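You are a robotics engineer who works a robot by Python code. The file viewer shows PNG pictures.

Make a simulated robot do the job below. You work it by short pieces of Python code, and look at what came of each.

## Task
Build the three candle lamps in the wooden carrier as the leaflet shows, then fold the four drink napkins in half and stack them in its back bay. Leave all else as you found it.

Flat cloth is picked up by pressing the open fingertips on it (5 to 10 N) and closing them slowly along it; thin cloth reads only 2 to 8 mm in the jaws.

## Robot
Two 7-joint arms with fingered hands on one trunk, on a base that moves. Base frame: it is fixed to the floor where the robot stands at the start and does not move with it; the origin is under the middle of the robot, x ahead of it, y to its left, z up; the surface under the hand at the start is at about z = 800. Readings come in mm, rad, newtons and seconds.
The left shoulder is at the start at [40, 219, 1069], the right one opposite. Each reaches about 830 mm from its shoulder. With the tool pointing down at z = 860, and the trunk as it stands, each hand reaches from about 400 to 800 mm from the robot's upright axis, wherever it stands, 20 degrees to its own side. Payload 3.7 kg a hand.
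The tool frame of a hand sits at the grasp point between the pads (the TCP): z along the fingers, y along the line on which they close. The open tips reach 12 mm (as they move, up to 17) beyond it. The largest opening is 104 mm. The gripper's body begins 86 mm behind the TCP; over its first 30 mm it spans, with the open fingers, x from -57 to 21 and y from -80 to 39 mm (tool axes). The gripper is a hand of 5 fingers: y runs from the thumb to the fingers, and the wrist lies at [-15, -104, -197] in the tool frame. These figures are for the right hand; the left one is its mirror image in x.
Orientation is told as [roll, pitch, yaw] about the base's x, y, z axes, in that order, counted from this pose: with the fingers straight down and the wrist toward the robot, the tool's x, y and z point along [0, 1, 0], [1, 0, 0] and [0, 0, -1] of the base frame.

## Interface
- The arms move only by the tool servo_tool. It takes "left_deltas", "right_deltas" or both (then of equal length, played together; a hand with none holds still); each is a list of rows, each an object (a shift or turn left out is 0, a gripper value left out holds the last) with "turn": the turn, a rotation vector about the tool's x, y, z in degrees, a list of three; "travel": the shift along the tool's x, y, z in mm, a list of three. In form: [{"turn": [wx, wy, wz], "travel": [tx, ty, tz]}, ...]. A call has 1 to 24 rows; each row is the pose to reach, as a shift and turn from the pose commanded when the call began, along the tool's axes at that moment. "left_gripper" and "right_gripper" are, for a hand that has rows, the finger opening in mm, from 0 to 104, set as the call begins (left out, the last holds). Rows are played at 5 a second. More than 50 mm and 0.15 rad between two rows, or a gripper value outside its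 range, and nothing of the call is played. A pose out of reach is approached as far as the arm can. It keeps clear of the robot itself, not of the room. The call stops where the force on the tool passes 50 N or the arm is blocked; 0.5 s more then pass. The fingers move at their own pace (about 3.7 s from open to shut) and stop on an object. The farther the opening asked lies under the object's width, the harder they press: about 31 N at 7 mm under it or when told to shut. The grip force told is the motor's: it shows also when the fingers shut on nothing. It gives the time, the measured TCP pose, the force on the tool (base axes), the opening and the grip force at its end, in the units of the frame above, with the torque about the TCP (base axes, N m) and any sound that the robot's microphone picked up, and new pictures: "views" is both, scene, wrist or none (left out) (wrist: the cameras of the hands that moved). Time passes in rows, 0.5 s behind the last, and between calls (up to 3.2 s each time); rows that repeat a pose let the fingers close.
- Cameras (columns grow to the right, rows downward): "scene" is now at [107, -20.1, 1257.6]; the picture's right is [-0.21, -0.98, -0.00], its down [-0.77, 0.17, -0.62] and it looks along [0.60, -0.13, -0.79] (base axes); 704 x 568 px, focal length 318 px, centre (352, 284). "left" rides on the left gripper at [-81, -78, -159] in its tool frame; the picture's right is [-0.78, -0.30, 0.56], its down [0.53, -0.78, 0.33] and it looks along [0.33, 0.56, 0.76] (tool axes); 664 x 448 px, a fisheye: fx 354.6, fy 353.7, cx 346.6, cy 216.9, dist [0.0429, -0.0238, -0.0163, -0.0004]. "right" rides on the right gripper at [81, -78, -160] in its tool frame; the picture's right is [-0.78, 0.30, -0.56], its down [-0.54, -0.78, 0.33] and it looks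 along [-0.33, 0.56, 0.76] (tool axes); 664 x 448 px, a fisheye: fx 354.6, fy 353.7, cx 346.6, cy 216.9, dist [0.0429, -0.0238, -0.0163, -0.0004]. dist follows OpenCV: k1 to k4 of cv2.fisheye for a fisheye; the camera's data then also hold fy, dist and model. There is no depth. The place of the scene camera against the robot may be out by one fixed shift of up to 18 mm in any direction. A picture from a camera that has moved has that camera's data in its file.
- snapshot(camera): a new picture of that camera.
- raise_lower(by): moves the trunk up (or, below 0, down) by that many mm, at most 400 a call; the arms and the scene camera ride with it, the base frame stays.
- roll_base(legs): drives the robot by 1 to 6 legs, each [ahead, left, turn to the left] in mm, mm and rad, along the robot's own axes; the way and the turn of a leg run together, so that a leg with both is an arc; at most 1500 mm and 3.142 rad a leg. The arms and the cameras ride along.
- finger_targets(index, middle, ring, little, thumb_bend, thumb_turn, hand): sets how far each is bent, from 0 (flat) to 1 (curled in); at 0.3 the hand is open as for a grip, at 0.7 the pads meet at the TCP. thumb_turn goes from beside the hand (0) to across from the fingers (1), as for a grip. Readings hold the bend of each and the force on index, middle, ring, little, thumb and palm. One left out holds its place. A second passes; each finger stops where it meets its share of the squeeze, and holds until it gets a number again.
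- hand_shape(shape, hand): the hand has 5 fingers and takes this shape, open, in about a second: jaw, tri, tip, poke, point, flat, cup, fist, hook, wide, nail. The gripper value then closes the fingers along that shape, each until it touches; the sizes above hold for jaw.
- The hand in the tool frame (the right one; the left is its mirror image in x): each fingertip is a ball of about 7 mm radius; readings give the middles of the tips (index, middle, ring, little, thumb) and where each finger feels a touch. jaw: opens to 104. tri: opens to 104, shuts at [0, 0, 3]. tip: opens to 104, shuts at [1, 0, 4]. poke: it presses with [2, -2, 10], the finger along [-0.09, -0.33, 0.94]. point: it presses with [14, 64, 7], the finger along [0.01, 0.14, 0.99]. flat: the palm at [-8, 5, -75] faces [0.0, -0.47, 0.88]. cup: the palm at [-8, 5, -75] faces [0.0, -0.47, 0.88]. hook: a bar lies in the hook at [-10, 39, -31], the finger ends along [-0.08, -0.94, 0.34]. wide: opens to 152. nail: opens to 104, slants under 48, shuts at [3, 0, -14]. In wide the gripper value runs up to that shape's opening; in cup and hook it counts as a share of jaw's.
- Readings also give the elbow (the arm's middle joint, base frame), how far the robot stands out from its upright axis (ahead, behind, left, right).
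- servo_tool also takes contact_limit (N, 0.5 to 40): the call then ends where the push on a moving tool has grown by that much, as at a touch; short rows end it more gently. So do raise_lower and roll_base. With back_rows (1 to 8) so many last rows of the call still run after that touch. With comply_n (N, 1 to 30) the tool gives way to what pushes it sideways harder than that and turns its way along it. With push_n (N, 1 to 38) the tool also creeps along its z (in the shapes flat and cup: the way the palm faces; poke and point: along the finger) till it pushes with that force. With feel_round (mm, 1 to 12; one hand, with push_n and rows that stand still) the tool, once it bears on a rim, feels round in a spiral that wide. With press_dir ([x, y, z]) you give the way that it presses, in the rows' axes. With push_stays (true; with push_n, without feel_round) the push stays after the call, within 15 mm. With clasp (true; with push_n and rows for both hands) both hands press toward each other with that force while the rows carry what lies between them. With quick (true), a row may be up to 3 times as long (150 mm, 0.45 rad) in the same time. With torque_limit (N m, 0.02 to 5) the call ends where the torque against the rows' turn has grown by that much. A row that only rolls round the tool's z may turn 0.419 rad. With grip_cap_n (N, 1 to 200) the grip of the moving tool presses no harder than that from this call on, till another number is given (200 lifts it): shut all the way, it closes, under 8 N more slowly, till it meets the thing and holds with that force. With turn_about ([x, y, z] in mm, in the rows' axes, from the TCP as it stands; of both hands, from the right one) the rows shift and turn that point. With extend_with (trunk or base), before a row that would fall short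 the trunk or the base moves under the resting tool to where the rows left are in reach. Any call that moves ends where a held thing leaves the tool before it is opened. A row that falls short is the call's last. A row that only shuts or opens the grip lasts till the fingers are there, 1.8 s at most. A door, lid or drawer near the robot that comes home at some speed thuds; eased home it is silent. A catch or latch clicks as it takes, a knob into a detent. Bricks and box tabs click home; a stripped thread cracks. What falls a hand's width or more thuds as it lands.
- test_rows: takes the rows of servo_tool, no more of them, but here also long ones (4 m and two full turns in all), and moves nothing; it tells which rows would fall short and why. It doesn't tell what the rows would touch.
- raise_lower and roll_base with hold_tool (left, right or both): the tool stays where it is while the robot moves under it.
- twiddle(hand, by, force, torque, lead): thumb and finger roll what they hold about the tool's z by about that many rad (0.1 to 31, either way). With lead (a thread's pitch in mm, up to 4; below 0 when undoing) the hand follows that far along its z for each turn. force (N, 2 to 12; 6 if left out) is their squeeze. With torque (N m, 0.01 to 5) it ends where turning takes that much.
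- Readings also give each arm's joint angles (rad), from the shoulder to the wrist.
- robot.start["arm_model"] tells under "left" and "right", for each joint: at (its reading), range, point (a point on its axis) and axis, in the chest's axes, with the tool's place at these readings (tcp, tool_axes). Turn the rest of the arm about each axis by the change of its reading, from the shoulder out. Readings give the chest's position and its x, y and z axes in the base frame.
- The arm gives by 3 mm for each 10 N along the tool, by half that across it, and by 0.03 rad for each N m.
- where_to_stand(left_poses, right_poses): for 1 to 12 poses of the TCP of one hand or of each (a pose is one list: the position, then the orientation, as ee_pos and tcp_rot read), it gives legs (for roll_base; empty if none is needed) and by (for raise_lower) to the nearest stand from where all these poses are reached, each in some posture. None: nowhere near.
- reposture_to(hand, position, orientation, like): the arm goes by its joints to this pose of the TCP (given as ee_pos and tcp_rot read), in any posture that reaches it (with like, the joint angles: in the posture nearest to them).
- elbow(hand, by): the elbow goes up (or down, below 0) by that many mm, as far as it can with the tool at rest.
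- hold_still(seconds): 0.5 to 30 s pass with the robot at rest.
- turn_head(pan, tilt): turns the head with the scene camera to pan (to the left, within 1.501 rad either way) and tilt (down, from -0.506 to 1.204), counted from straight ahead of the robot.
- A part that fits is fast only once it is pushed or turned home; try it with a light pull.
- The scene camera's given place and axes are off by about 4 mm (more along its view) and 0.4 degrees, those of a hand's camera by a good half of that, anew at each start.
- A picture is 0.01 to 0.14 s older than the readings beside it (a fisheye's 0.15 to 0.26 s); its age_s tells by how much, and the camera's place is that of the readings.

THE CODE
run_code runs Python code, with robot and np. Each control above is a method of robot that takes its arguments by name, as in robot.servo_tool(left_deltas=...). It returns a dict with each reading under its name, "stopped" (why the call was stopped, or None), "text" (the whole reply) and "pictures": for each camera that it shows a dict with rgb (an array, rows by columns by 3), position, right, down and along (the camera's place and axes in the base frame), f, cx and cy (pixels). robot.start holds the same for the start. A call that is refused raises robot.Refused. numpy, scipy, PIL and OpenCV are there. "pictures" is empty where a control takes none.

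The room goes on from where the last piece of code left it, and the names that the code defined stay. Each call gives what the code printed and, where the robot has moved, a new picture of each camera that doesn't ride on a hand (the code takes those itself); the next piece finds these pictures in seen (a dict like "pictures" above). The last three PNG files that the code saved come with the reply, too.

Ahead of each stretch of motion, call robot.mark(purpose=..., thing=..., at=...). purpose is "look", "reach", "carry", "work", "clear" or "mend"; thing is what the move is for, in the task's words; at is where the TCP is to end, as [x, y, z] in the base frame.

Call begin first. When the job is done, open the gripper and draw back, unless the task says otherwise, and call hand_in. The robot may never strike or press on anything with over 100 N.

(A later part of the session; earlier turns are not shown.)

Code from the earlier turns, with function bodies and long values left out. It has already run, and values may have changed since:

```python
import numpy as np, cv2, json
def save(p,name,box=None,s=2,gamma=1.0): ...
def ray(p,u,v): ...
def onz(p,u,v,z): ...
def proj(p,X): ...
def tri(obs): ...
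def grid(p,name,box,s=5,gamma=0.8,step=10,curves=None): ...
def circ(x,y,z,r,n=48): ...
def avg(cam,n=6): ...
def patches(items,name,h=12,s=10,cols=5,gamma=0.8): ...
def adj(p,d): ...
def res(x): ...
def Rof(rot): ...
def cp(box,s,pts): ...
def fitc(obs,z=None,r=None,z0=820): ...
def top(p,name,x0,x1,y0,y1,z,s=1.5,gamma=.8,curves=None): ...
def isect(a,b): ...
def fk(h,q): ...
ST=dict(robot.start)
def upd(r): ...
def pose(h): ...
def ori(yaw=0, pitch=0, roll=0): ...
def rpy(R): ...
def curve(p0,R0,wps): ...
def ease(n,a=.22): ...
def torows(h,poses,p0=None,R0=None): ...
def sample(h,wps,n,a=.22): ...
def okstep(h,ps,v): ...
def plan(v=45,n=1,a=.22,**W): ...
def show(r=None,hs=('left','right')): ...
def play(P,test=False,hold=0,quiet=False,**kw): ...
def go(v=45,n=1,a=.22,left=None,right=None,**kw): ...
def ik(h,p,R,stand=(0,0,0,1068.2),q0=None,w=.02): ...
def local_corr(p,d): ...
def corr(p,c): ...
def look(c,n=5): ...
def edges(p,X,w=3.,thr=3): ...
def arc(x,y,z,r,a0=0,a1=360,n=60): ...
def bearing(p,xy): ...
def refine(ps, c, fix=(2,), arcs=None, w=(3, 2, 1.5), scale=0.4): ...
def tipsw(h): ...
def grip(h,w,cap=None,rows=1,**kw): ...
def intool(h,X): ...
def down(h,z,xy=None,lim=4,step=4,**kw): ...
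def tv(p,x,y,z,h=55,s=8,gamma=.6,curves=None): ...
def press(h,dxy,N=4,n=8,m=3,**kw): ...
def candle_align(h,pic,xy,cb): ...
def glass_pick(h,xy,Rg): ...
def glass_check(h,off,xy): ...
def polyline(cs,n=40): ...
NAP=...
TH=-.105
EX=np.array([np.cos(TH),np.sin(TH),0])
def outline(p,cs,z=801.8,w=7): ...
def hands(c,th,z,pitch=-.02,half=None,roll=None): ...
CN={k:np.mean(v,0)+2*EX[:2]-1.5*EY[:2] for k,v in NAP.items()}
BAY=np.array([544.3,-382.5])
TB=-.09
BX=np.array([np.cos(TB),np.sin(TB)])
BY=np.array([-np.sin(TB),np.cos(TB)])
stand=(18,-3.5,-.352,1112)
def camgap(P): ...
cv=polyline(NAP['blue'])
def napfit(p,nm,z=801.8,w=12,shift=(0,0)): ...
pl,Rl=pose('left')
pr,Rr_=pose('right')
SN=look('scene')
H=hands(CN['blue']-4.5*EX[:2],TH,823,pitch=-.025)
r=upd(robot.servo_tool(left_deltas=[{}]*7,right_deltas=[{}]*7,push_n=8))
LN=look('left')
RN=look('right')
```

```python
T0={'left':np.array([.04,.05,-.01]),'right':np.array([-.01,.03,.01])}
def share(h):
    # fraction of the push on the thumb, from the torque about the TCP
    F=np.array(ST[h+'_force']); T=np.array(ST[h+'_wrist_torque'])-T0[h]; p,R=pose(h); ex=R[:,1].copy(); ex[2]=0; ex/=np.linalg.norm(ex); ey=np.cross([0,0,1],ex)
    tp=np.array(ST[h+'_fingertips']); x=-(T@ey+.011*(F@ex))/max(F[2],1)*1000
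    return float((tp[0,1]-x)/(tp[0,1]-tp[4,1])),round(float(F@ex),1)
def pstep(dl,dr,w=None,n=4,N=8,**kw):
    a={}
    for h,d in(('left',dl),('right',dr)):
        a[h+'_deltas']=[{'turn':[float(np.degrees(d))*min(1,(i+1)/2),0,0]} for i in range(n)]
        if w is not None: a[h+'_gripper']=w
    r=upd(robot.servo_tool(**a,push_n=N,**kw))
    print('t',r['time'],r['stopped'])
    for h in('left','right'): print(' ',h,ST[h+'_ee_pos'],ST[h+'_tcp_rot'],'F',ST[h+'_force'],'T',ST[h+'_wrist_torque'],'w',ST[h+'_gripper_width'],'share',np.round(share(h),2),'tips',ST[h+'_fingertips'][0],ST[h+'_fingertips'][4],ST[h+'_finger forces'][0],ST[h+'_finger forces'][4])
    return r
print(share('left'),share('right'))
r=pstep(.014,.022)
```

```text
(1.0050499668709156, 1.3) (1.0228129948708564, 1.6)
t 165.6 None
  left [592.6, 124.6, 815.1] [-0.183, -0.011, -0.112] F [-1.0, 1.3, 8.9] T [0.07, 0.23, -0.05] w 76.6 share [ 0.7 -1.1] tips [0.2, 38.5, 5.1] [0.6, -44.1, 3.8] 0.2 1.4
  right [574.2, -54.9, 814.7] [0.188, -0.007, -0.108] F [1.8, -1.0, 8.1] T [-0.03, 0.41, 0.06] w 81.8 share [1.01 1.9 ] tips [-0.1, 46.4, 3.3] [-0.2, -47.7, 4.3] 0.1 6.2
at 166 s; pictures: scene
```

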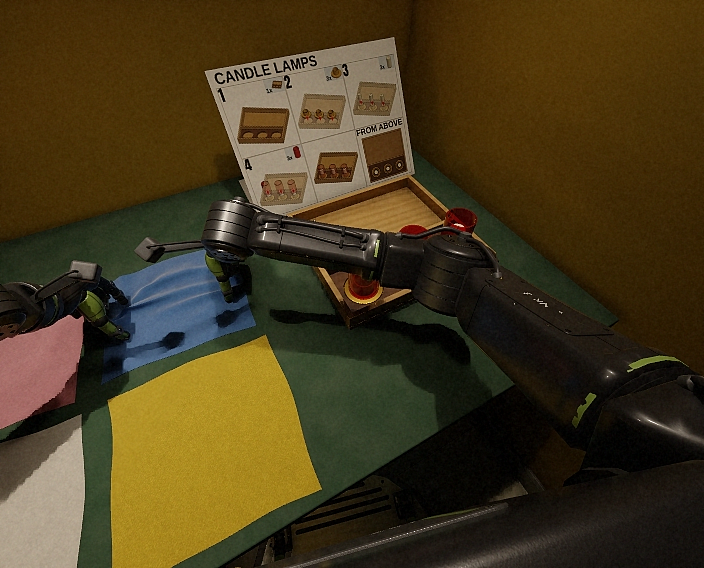

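```python
def edgeshift(nm,w=40):
    global LN,RN,SN
    LN=look('left',3); RN=look('right',3); SN=look('scene',3)
    for n_,p_ in(('L',LN),('R',RN),('S',SN)): print(n_,{k:v for k,v in napfit(p_,nm,w=w if n_!='S' else 14).items() if k in('far','near')})
def pics(nm=None):
    cv=polyline(NAP[nm]) if nm else None
    grid(LN,'a.png',(200,0,664,448),2,gamma=.7,curves=cv); grid(RN,'b.png',(0,0,464,448),2,gamma=.7,curves=cv)
r=pstep(.004,.014,n=3)
edgeshift('blue'); pics('blue')
```

```text
t 168.7 None
  left [592.6, 124.9, 814.6] [-0.182, -0.007, -0.113] F [-1.6, 0.7, 7.8] T [0.04, 0.01, 0.0] w 61.2 share [ 0.36 -1.7 ] tips [0.1, 34.5, 4.8] [0.8, -40.4, 3.3] 0.7 1.0
  right [574.5, -54.2, 814.3] [0.187, 0.003, -0.106] F [0.6, -0.5, 8.6] T [-0.02, 0.15, -0.02] w 76.3 share [0.68 0.6 ] tips [-0.1, 46.4, 3.3] [0.2, -43.9, 2.5] 0.0 4.0
L {'far': (-23.6, 24, 10), 'near': (8.6, 7, 19)}
R {'far': (-25.7, 22, 6), 'near': (12.1, 6, -17)}
S {'far': (-28.0, 16, 72), 'near': (4.1, 13, 77)}
at 169 s; pictures: scene, a.png, b.png
```

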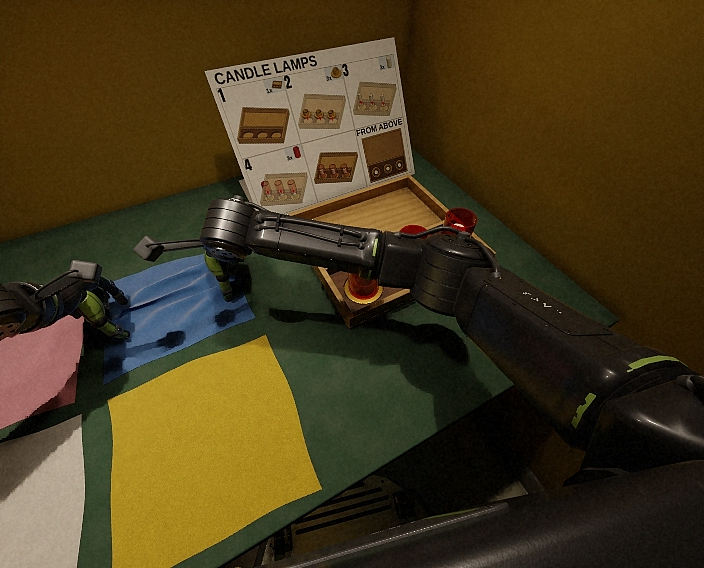

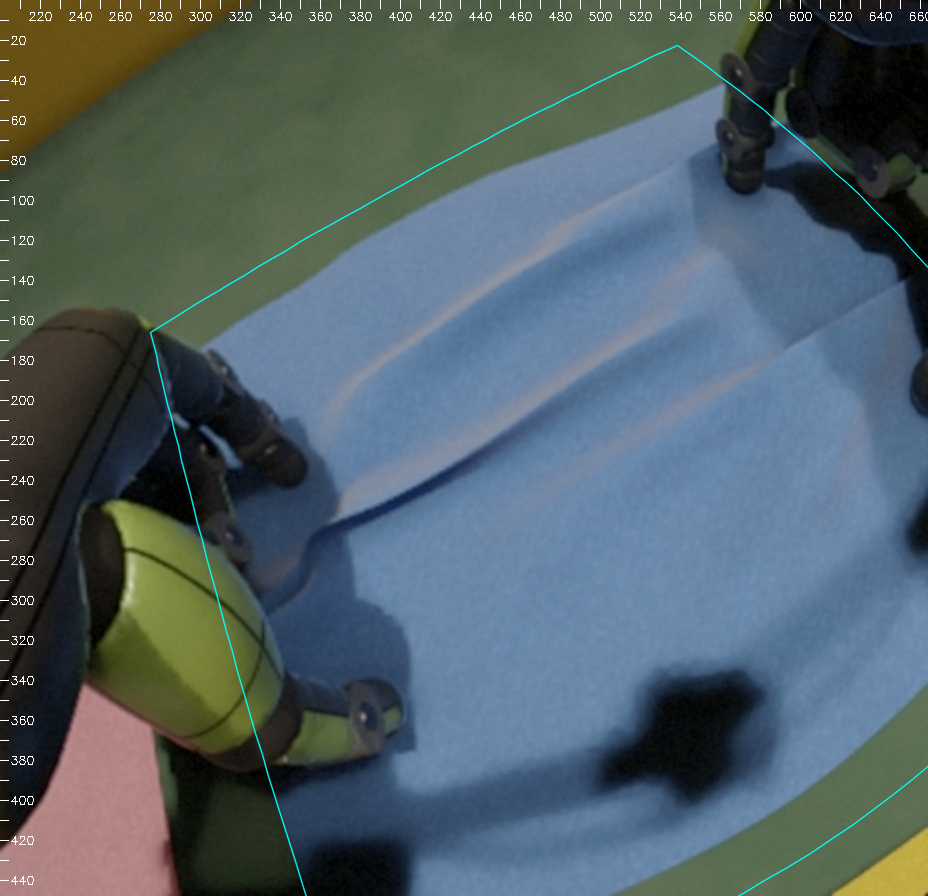

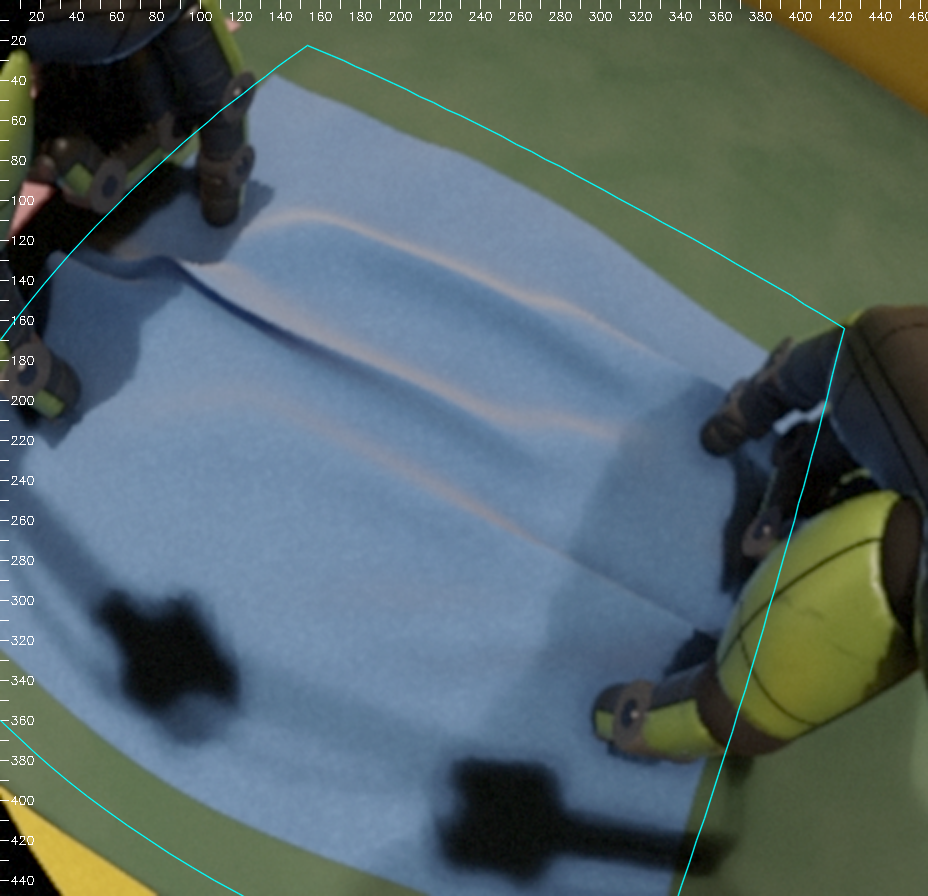

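```python
robot.mark(purpose='work',thing='drink napkin',at=[593,125,815])
r=pstep(-.002,.003,w=40,n=6,grip_cap_n=15)
edgeshift('blue',w=70); pics('blue')
```

```text
t 170.6 None
  left [593.3, 123.8, 813.4] [-0.185, -0.009, -0.113] F [-0.5, 0.4, 8.9] T [0.06, 0.14, -0.02] w 22.9 share [ 0.8 -0.5] tips [-0.9, 13.2, 1.8] [-1.2, -15.4, 0.8] 0.0 1.2
  right [574.8, -54.8, 812.5] [0.187, 0.003, -0.106] F [1.4, -0.1, 6.1] T [-0.04, 0.03, 0.0] w 24.6 share [0.68 1.4 ] tips [1.7, 12.2, 0.9] [1.1, -8.6, 0.1] 0.1 0.0
L {'far': (-30.8, 40, 33), 'near': (-20.0, 4, -8)}
R {'far': (-32.7, 39, 31), 'near': (34.1, 6, -20)}
S {'far': (-37.5, 18, 71), 'near': (-28.2, 13, -53)}
at 171 s; pictures: scene, a.png, b.png
```

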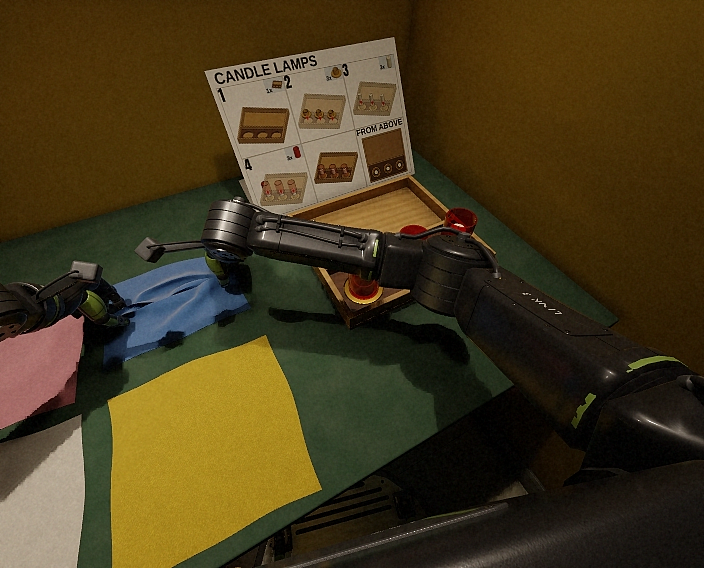

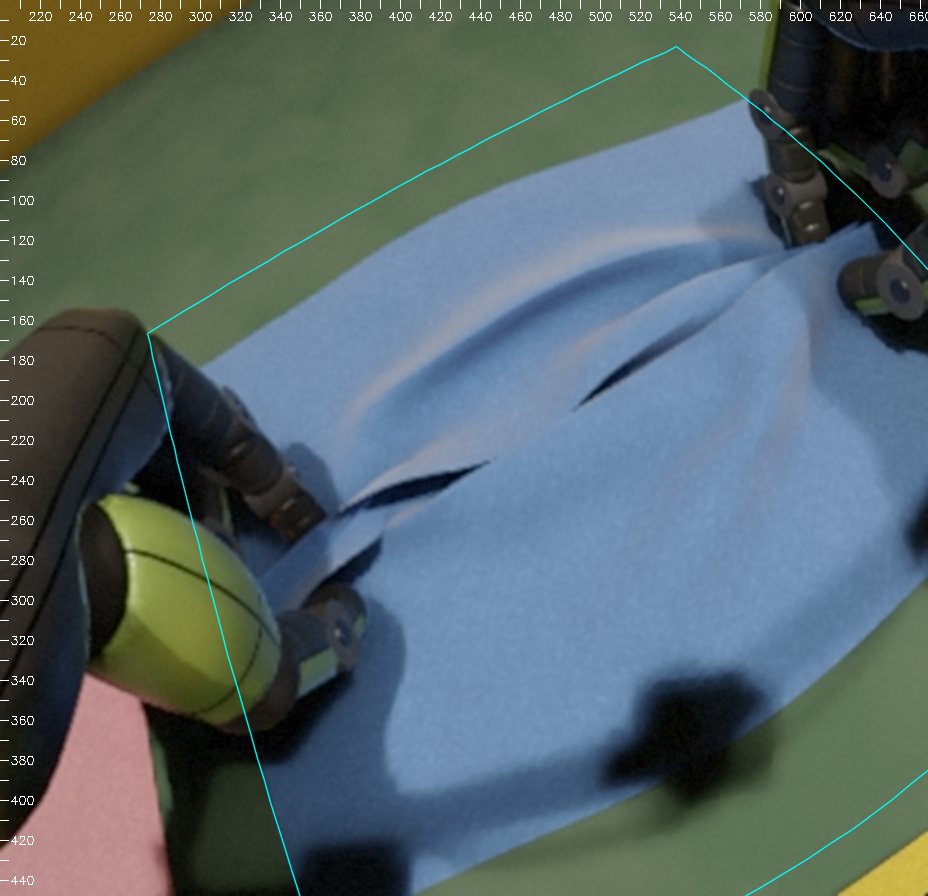

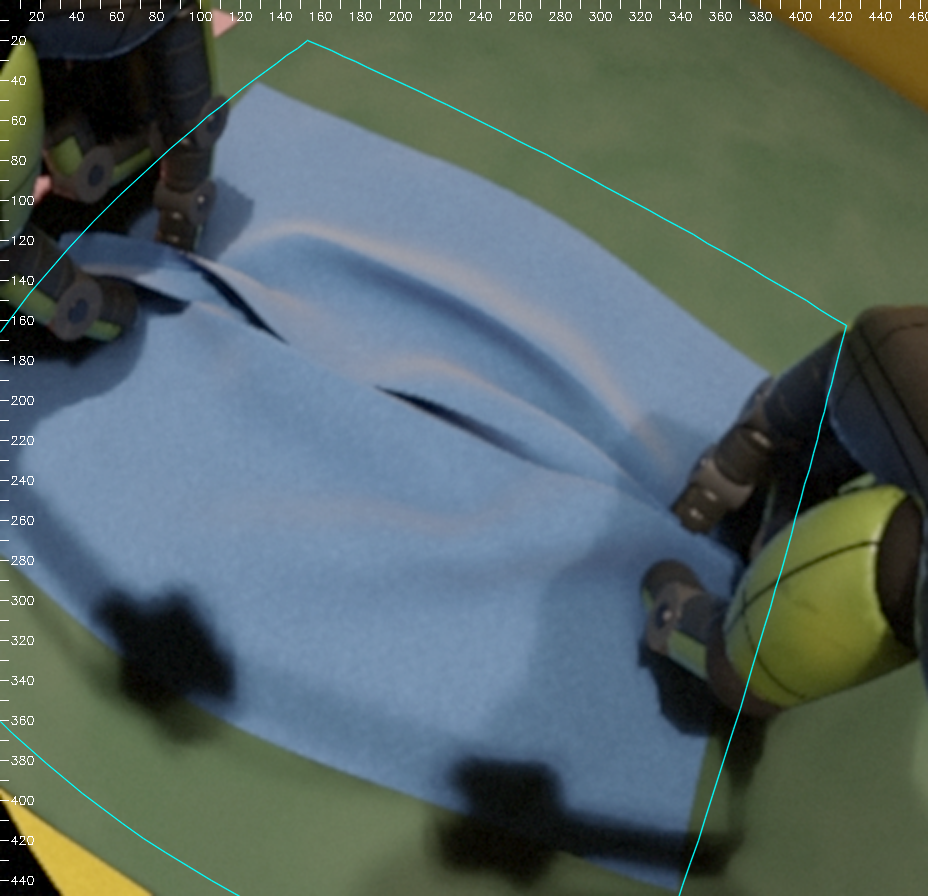

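```python
r=pstep(0,0,w=0,n=4,N=5,grip_cap_n=15)
show()
LN=look('left',3); RN=look('right',3); pics('blue')
```

```text
t 172.1 None
  left [593.1, 125.0, 813.3] [-0.185, -0.009, -0.112] F [-0.7, 0.8, 6.6] T [0.05, 0.1, -0.02] w 10.1 share [ 0.79 -0.8 ] tips [-1.9, 6.3, 1.6] [-1.1, -9.8, 0.8] 0.0 0.6
  right [574.9, -54.2, 813.7] [0.187, 0.003, -0.105] F [2.2, 0.5, 4.8] T [-0.02, 0.0, 0.0] w 11.9 share [0.54 2.1 ] tips [2.1, 9.1, 1.8] [1.4, -4.9, 0.5] 0.1 0.1
left [593.1, 125.0, 813.3] [-0.185, -0.009, -0.112] F [-0.7, 0.8, 6.6] w 10.1 gf 14.6 ff [0.0, 0.0, 0.1, 0.0, 0.6, 0.1] elb [340.9, 427.0, 1080.3] q [1.328, 1.257, -1.637, 1.958, 0.808, -0.876, 1.302]
right [574.9, -54.2, 813.7] [0.187, 0.003, -0.105] F [2.2, 0.5, 4.8] w 11.9 gf 15.1 ff [0.1, 0.1, 0.1, 0.0, 0.1, 0.0] elb [259.9, -304.0, 979.1] q [1.131, -0.002, -1.293, 1.297, 0.62, -1.196, 1.08]
at 172 s; pictures: scene, a.png, b.png
```

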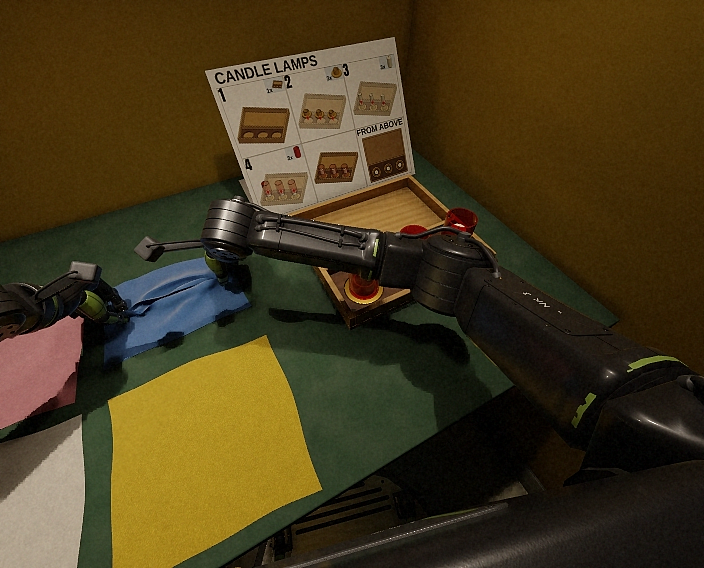

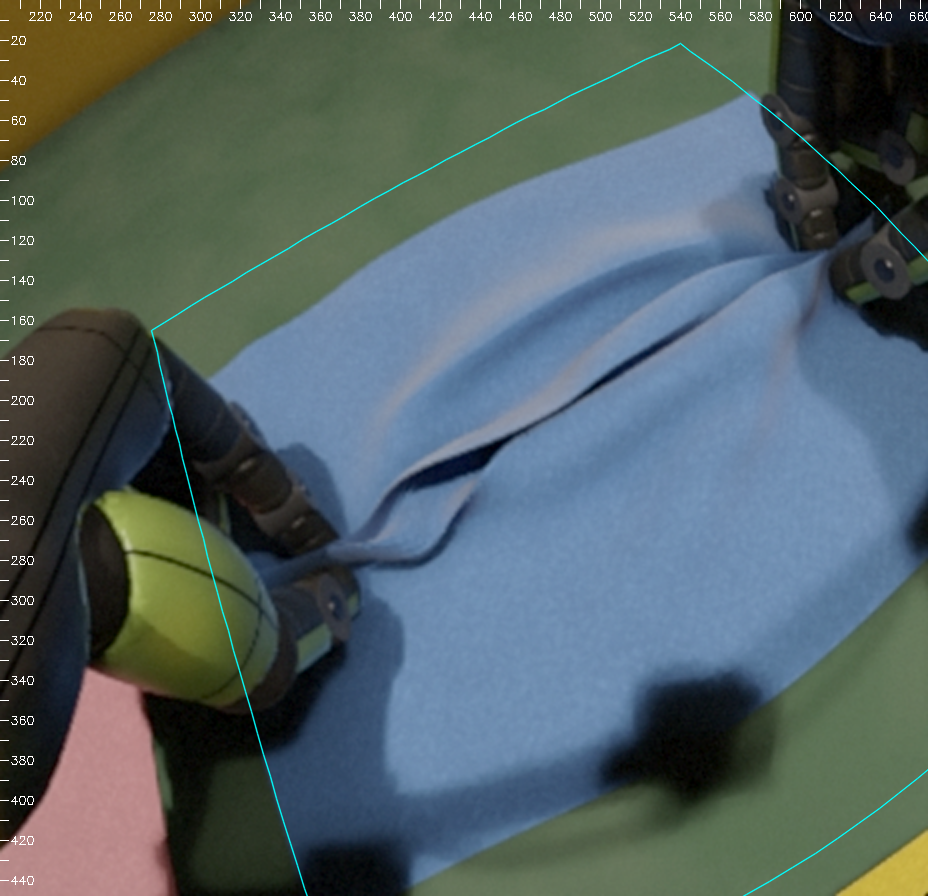

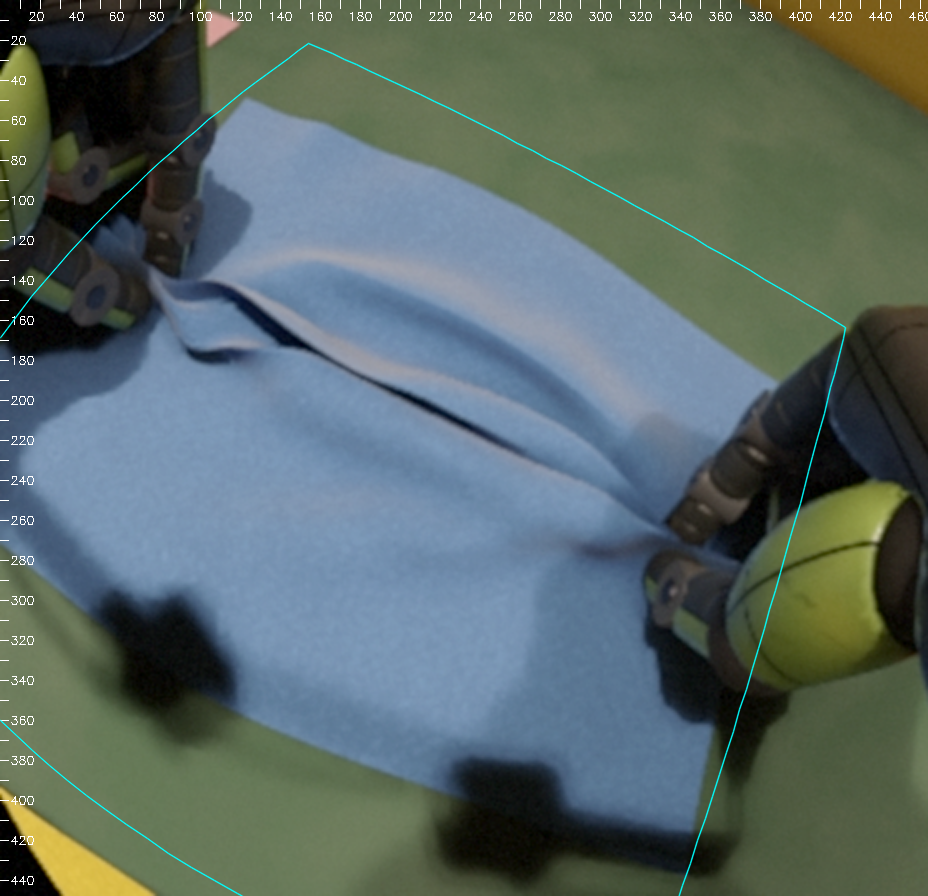

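```python
robot.mark(purpose='work',thing='drink napkin',at=[593,125,940])
pl,Rl=pose('left'); pr,Rr_=pose('right')
r=go(v=12,left=[(pl+[0,0,125],)],right=[(pr+[0,0,125],)])
for h in('left','right'): print(ST[h+'_fingertips'])
LN=look('left',3); RN=look('right',3); SN=look('scene'); pics()
grid(SN,'c.png',(0,150,300,420),4,gamma=.7)
```

```text
stopped: None t 175.4 
left [593.0, 125.2, 935.8] [-0.185, -0.005, -0.112] F [0.0, 0.1, 0.2] w 5.5 gf 7.0 ff [0.0, 0.0, 0.1, 0.1, 0.0, 0.0] elb [335.0, 434.2, 1107.0] q [1.538, 1.297, -1.463, 2.021, 1.122, -1.15, 1.112]
right [575.6, -54.1, 935.5] [0.187, 0.01, -0.104] F [0.3, 0.1, -0.2] w 10.6 gf 7.2 ff [0.0, 0.0, 0.0, 0.1, 0.0, 0.1] elb [281.0, -306.1, 1040.0] q [1.33, -0.023, -1.168, 1.354, 0.78, -1.412, 1.044]
[[-2.3, 5.5, 2.7], [8.1, -1.9, -58.9], [24.5, -4.7, -66.0], [36.1, -4.6, -71.2], [2.0, -8.0, 2.7]]
[[1.0, 9.6, 3.2], [-9.0, -1.9, -58.9], [-25.8, -4.3, -65.3], [-36.4, -5.4, -71.0], [1.4, -6.1, 1.3]]
at 176 s; pictures: scene, a.png, b.png, c.png
```

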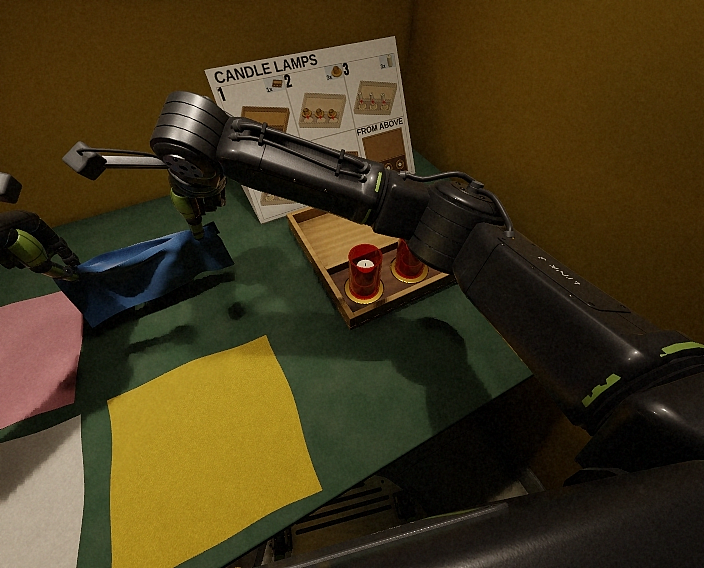

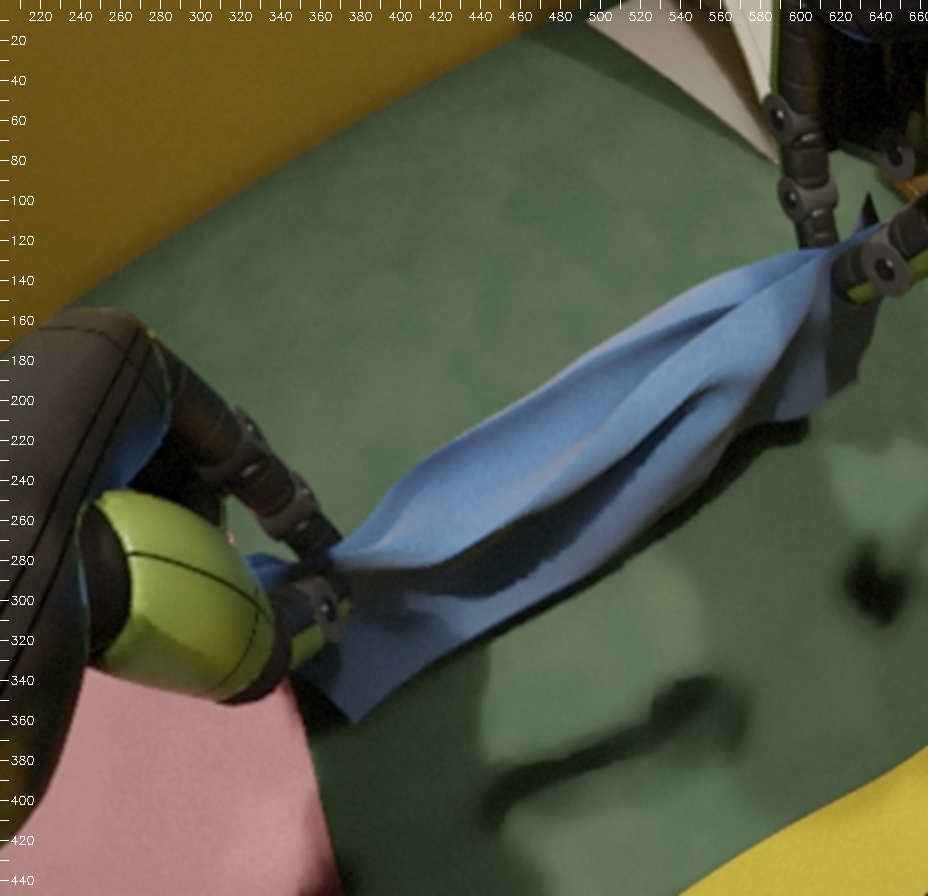

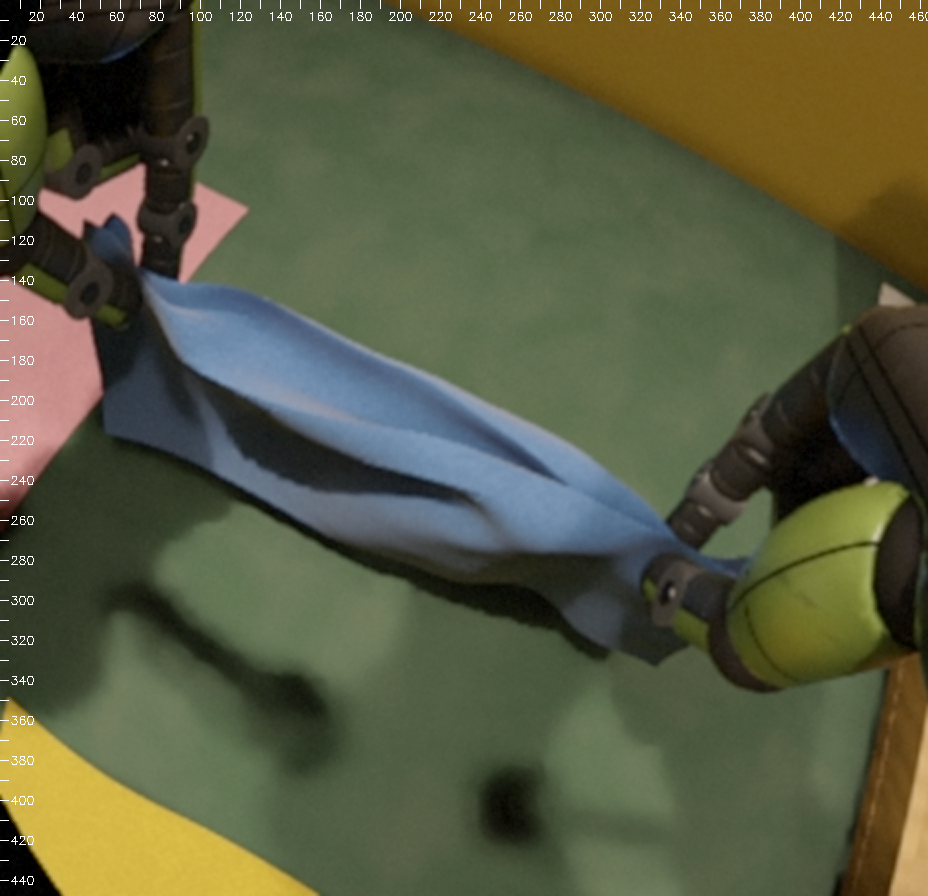

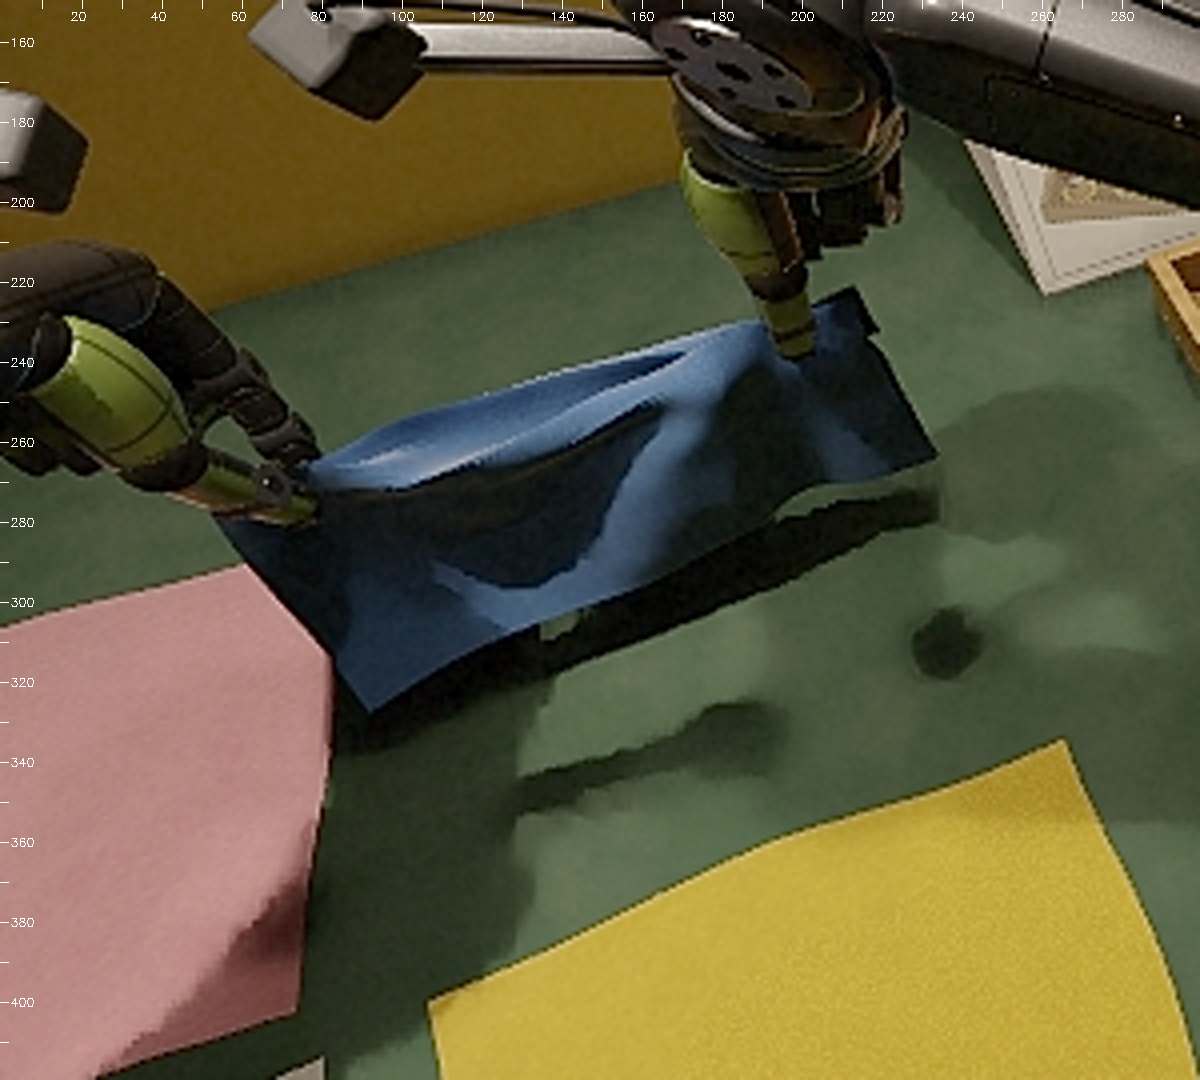

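```python
print(tri([(LN,378,361),(RN,52,215),(SN,92,327.5)]),tri([(LN,629,190),(RN,328,332),(SN,233.5,264)]),tri([(LN,634,96),(SN,212.5,221)]))
def mid():
    pl,pr=pose('left')[0],pose('right')[0]; d=pl-pr
    return (pl+pr)/2,np.arctan2(-d[0],d[1]),np.linalg.norm(d[:2])/2
print(mid())
def bayW(uzs,half,pitch=0.,v0=0):
    W=dict(left=[],right=[])
    for q in uzs:
        u,z=q[:2]; H=hands(BAY+u*BX+(q[3] if len(q)>3 else v0)*BY,TB,z,q[2] if len(q)>2 else pitch,half)
        for h in W: W[h].append(H[h])
    return W
W=bayW([(-22,968,0,230),(-45,968,0,60),(-55,960,0,0),(-68,925,0,0)],91.5)
P=plan(30,**W); print(camgap(P)); t=play(P,test=True)
W2=bayW([(-22,968,0,230),(-45,968,0,60),(-68,925,0,0),(0,875,.1),(39,830,.2)],91.5)
t=play(plan(45,**W2),test=True)
for h in W2: print(ik(h,*W2[h][-1],stand))
```

```text
(array([574.6, 163.7, 826.5]), array([0.6, 1.6, 1.1])) (array([569.3, -85.2, 840.5]), array([1.1, 1.2, 0.7])) (array([589.5, -84. , 932.4]), array([1.3, 1.3]))
(array([584.3 ,  35.55, 935.65]), np.float64(-0.09674113102685385), np.float64(90.0711524296209))
[81. 81. 80. 80. 80. 80. 80. 79. 79. 79. 79. 80. 80. 80. 80. 80. 80. 80. 81. 81. 81. 81.]
22 rows: every row is in reach
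left fingertips at the last pose, as now bent (base frame): [[491.0, -289.0, 920.0], [485.0, -267.0, 979.0], [484.0, -249.0, 983.0], [484.0, -236.0, 986.0], [477.0, -283.0, 920.0]]
right fingertips at the last pose, as now bent (base frame): [[478.0, -467.0, 924.0], [465.0, -487.0, 983.0], [462.0, -504.0, 986.0], [459.0, -516.0, 990.0], [463.0, -466.0, 926.0]]
18 rows: every row is in reach
left fingertips at the last pose, as now bent (base frame): [[597.0, -298.0, 824.0], [603.0, -277.0, 884.0], [603.0, -259.0, 888.0], [604.0, -247.0, 891.0], [584.0, -292.0, 827.0]]
right fingertips at the last pose, as now bent (base frame): [[584.0, -477.0, 827.0], [583.0, -498.0, 887.0], [580.0, -514.0, 891.0], [579.0, -527.0, 895.0], [569.0, -476.0, 832.0]]
{'err': 0.0, 'q': array([ 1.42, -0.15, -1.54,  0.66,  1.08, -1.15,  1.24]), 'elbow': array([ 398.,   21., 1066.]), 'wrist': array([ 532., -239., 1038.])}
{'err': 0.0, 'q': array([ 1.34,  0.28, -0.83,  0.32,  1.16, -1.18, -0.29]), 'elbow': array([ 242., -396., 1056.]), 'wrist': array([ 506., -521., 1038.])}
at 176 s; pictures: scene
```

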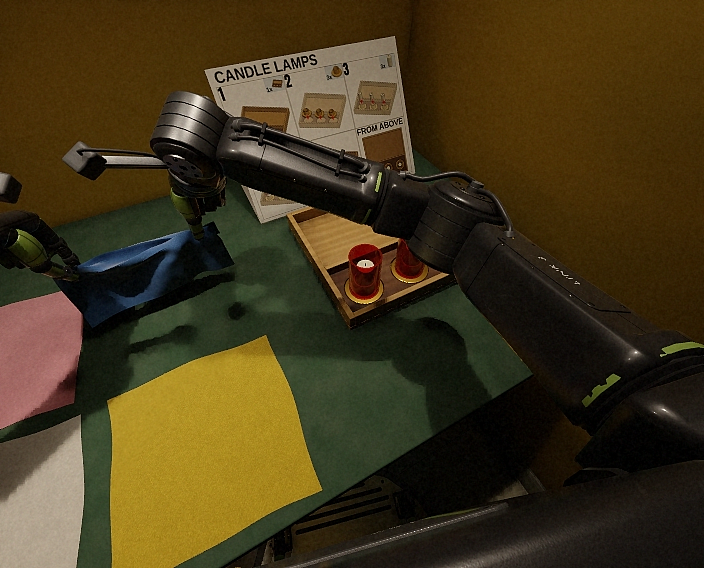

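```python
W=bayW([(-18,968,0,240),(-40,968,0,70),(-52,958,0,2),(-62,928,0,-4)],91.3)
robot.mark(purpose='carry',thing='drink napkin',at=list(W['left'][-1][0]))
r=go(v=28,a=.3,**W)
def pics3(box=(260,140,540,360)):
    global LN,RN,SN
    LN=look('left',3); RN=look('right',3); SN=look('scene',4)
    grid(LN,'a.png',(200,0,664,448),2,gamma=.65); grid(RN,'b.png',(0,0,464,448),2,gamma=.65); grid(SN,'c.png',box,4,gamma=.65)
pics3()
```

```text
stopped: None t 181.5 
left [490.6, -290.7, 925.2] [-0.178, -0.002, -0.086] F [-0.2, -0.1, 0.3] w 5.5 gf 6.6 ff [0.1, 0.0, 0.0, 0.1, 0.0, 0.1] elb [423.9, 62.0, 1113.9] q [1.587, 0.007, -1.56, 1.415, 0.918, -1.503, 1.756]
right [474.6, -472.4, 929.9] [0.176, -0.002, -0.091] F [0.2, 0.0, 0.0] w 10.6 gf 7.0 ff [0.0, 0.0, 0.1, 0.1, 0.0, 0.0] elb [85.1, -513.0, 1030.2] q [1.129, 0.883, -0.829, 1.48, 1.278, -1.25, 0.23]
at 182 s; pictures: scene, a.png, b.png, c.png
```

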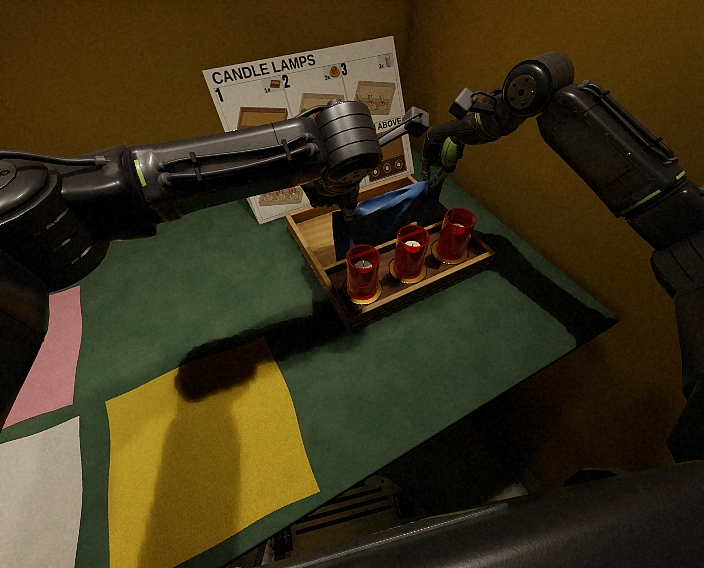

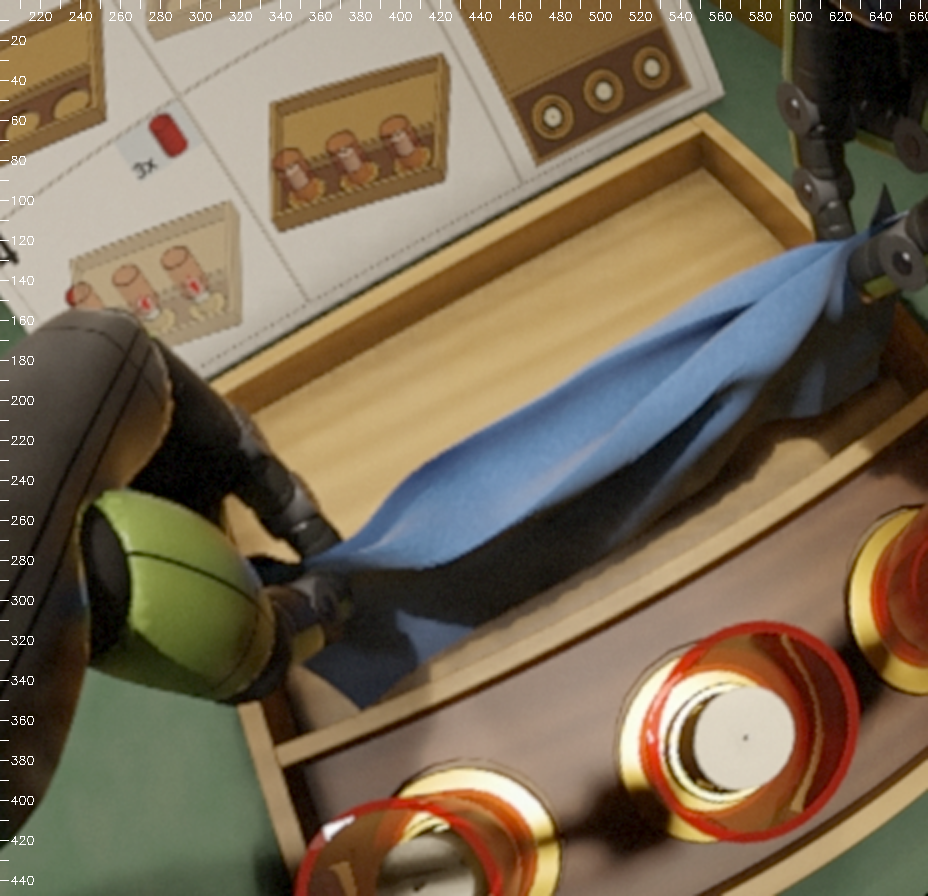

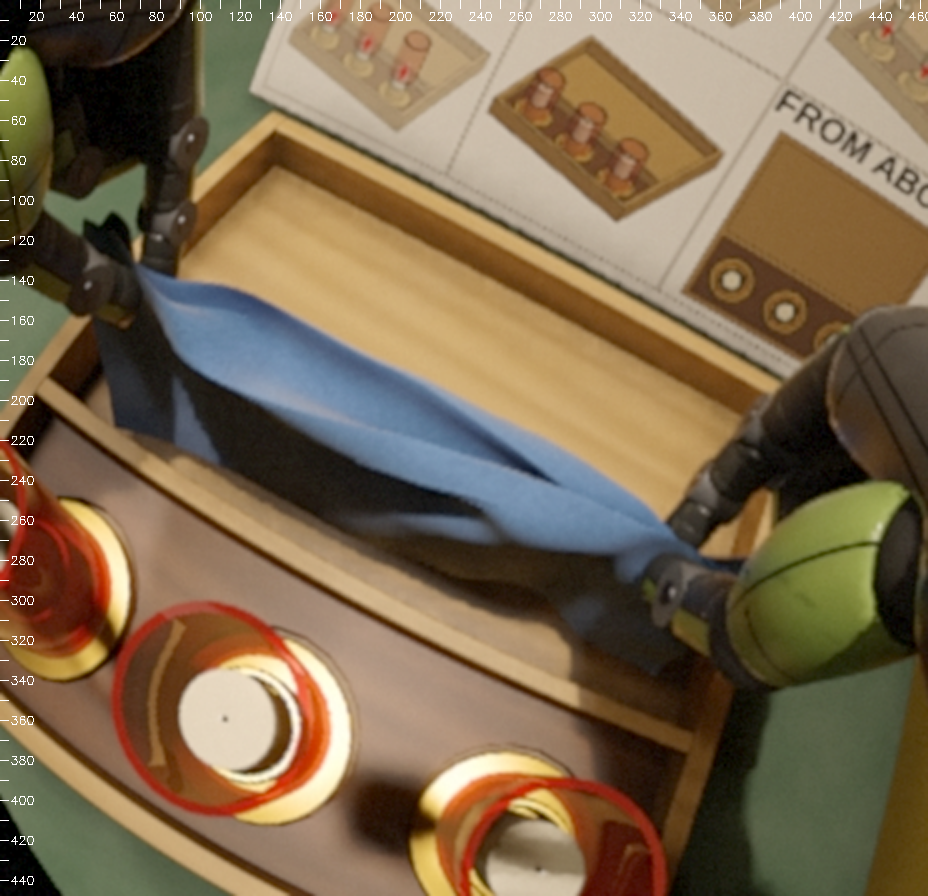

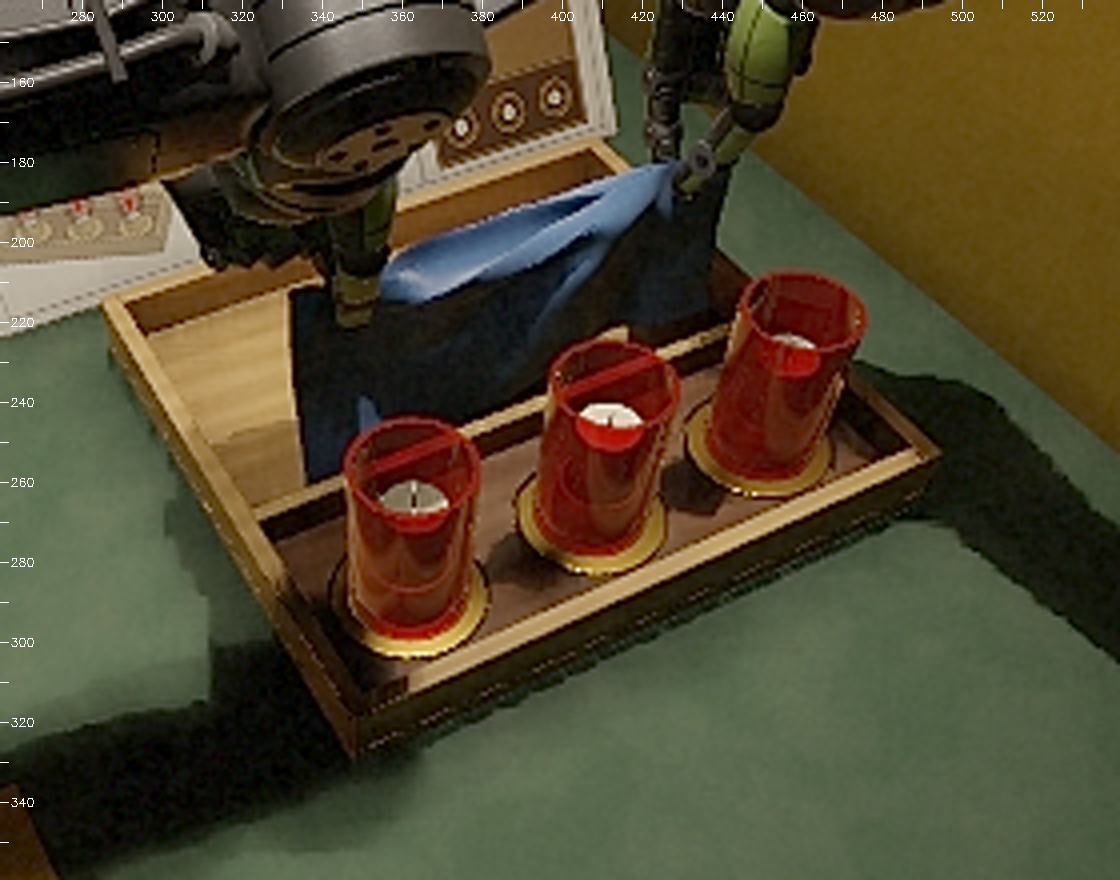

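```python
W=bayW([(-42,916,0,-4),(-22,904,0,-4),(-3,888,.02,-4),(15,868,.05,-4),(30,846,.08,-4),(40,831,.1,-4)],91.3)
robot.mark(purpose='carry',thing='drink napkin',at=list(W['left'][-1][0]))
r=go(v=9,a=.15,**W)
pics3()
```

```text
stopped: None t 186.3 
left [592.4, -298.6, 830.8] [-0.175, 0.098, -0.091] F [0.4, -0.1, 0.3] w 5.5 gf 6.6 ff [0.0, 0.0, 0.1, 0.0, 0.1, 0.0] elb [406.9, 34.0, 1062.8] q [1.424, -0.096, -1.569, 0.827, 0.96, -1.162, 1.382]
right [575.3, -480.1, 830.3] [0.18, 0.106, -0.087] F [0.3, 0.5, 0.1] w 10.6 gf 6.9 ff [0.1, 0.1, 0.0, 0.0, 0.1, 0.1] elb [205.0, -433.0, 1026.2] q [1.244, 0.436, -0.902, 0.665, 1.223, -1.127, -0.138]
at 186 s; pictures: scene, a.png, b.png, c.png
```

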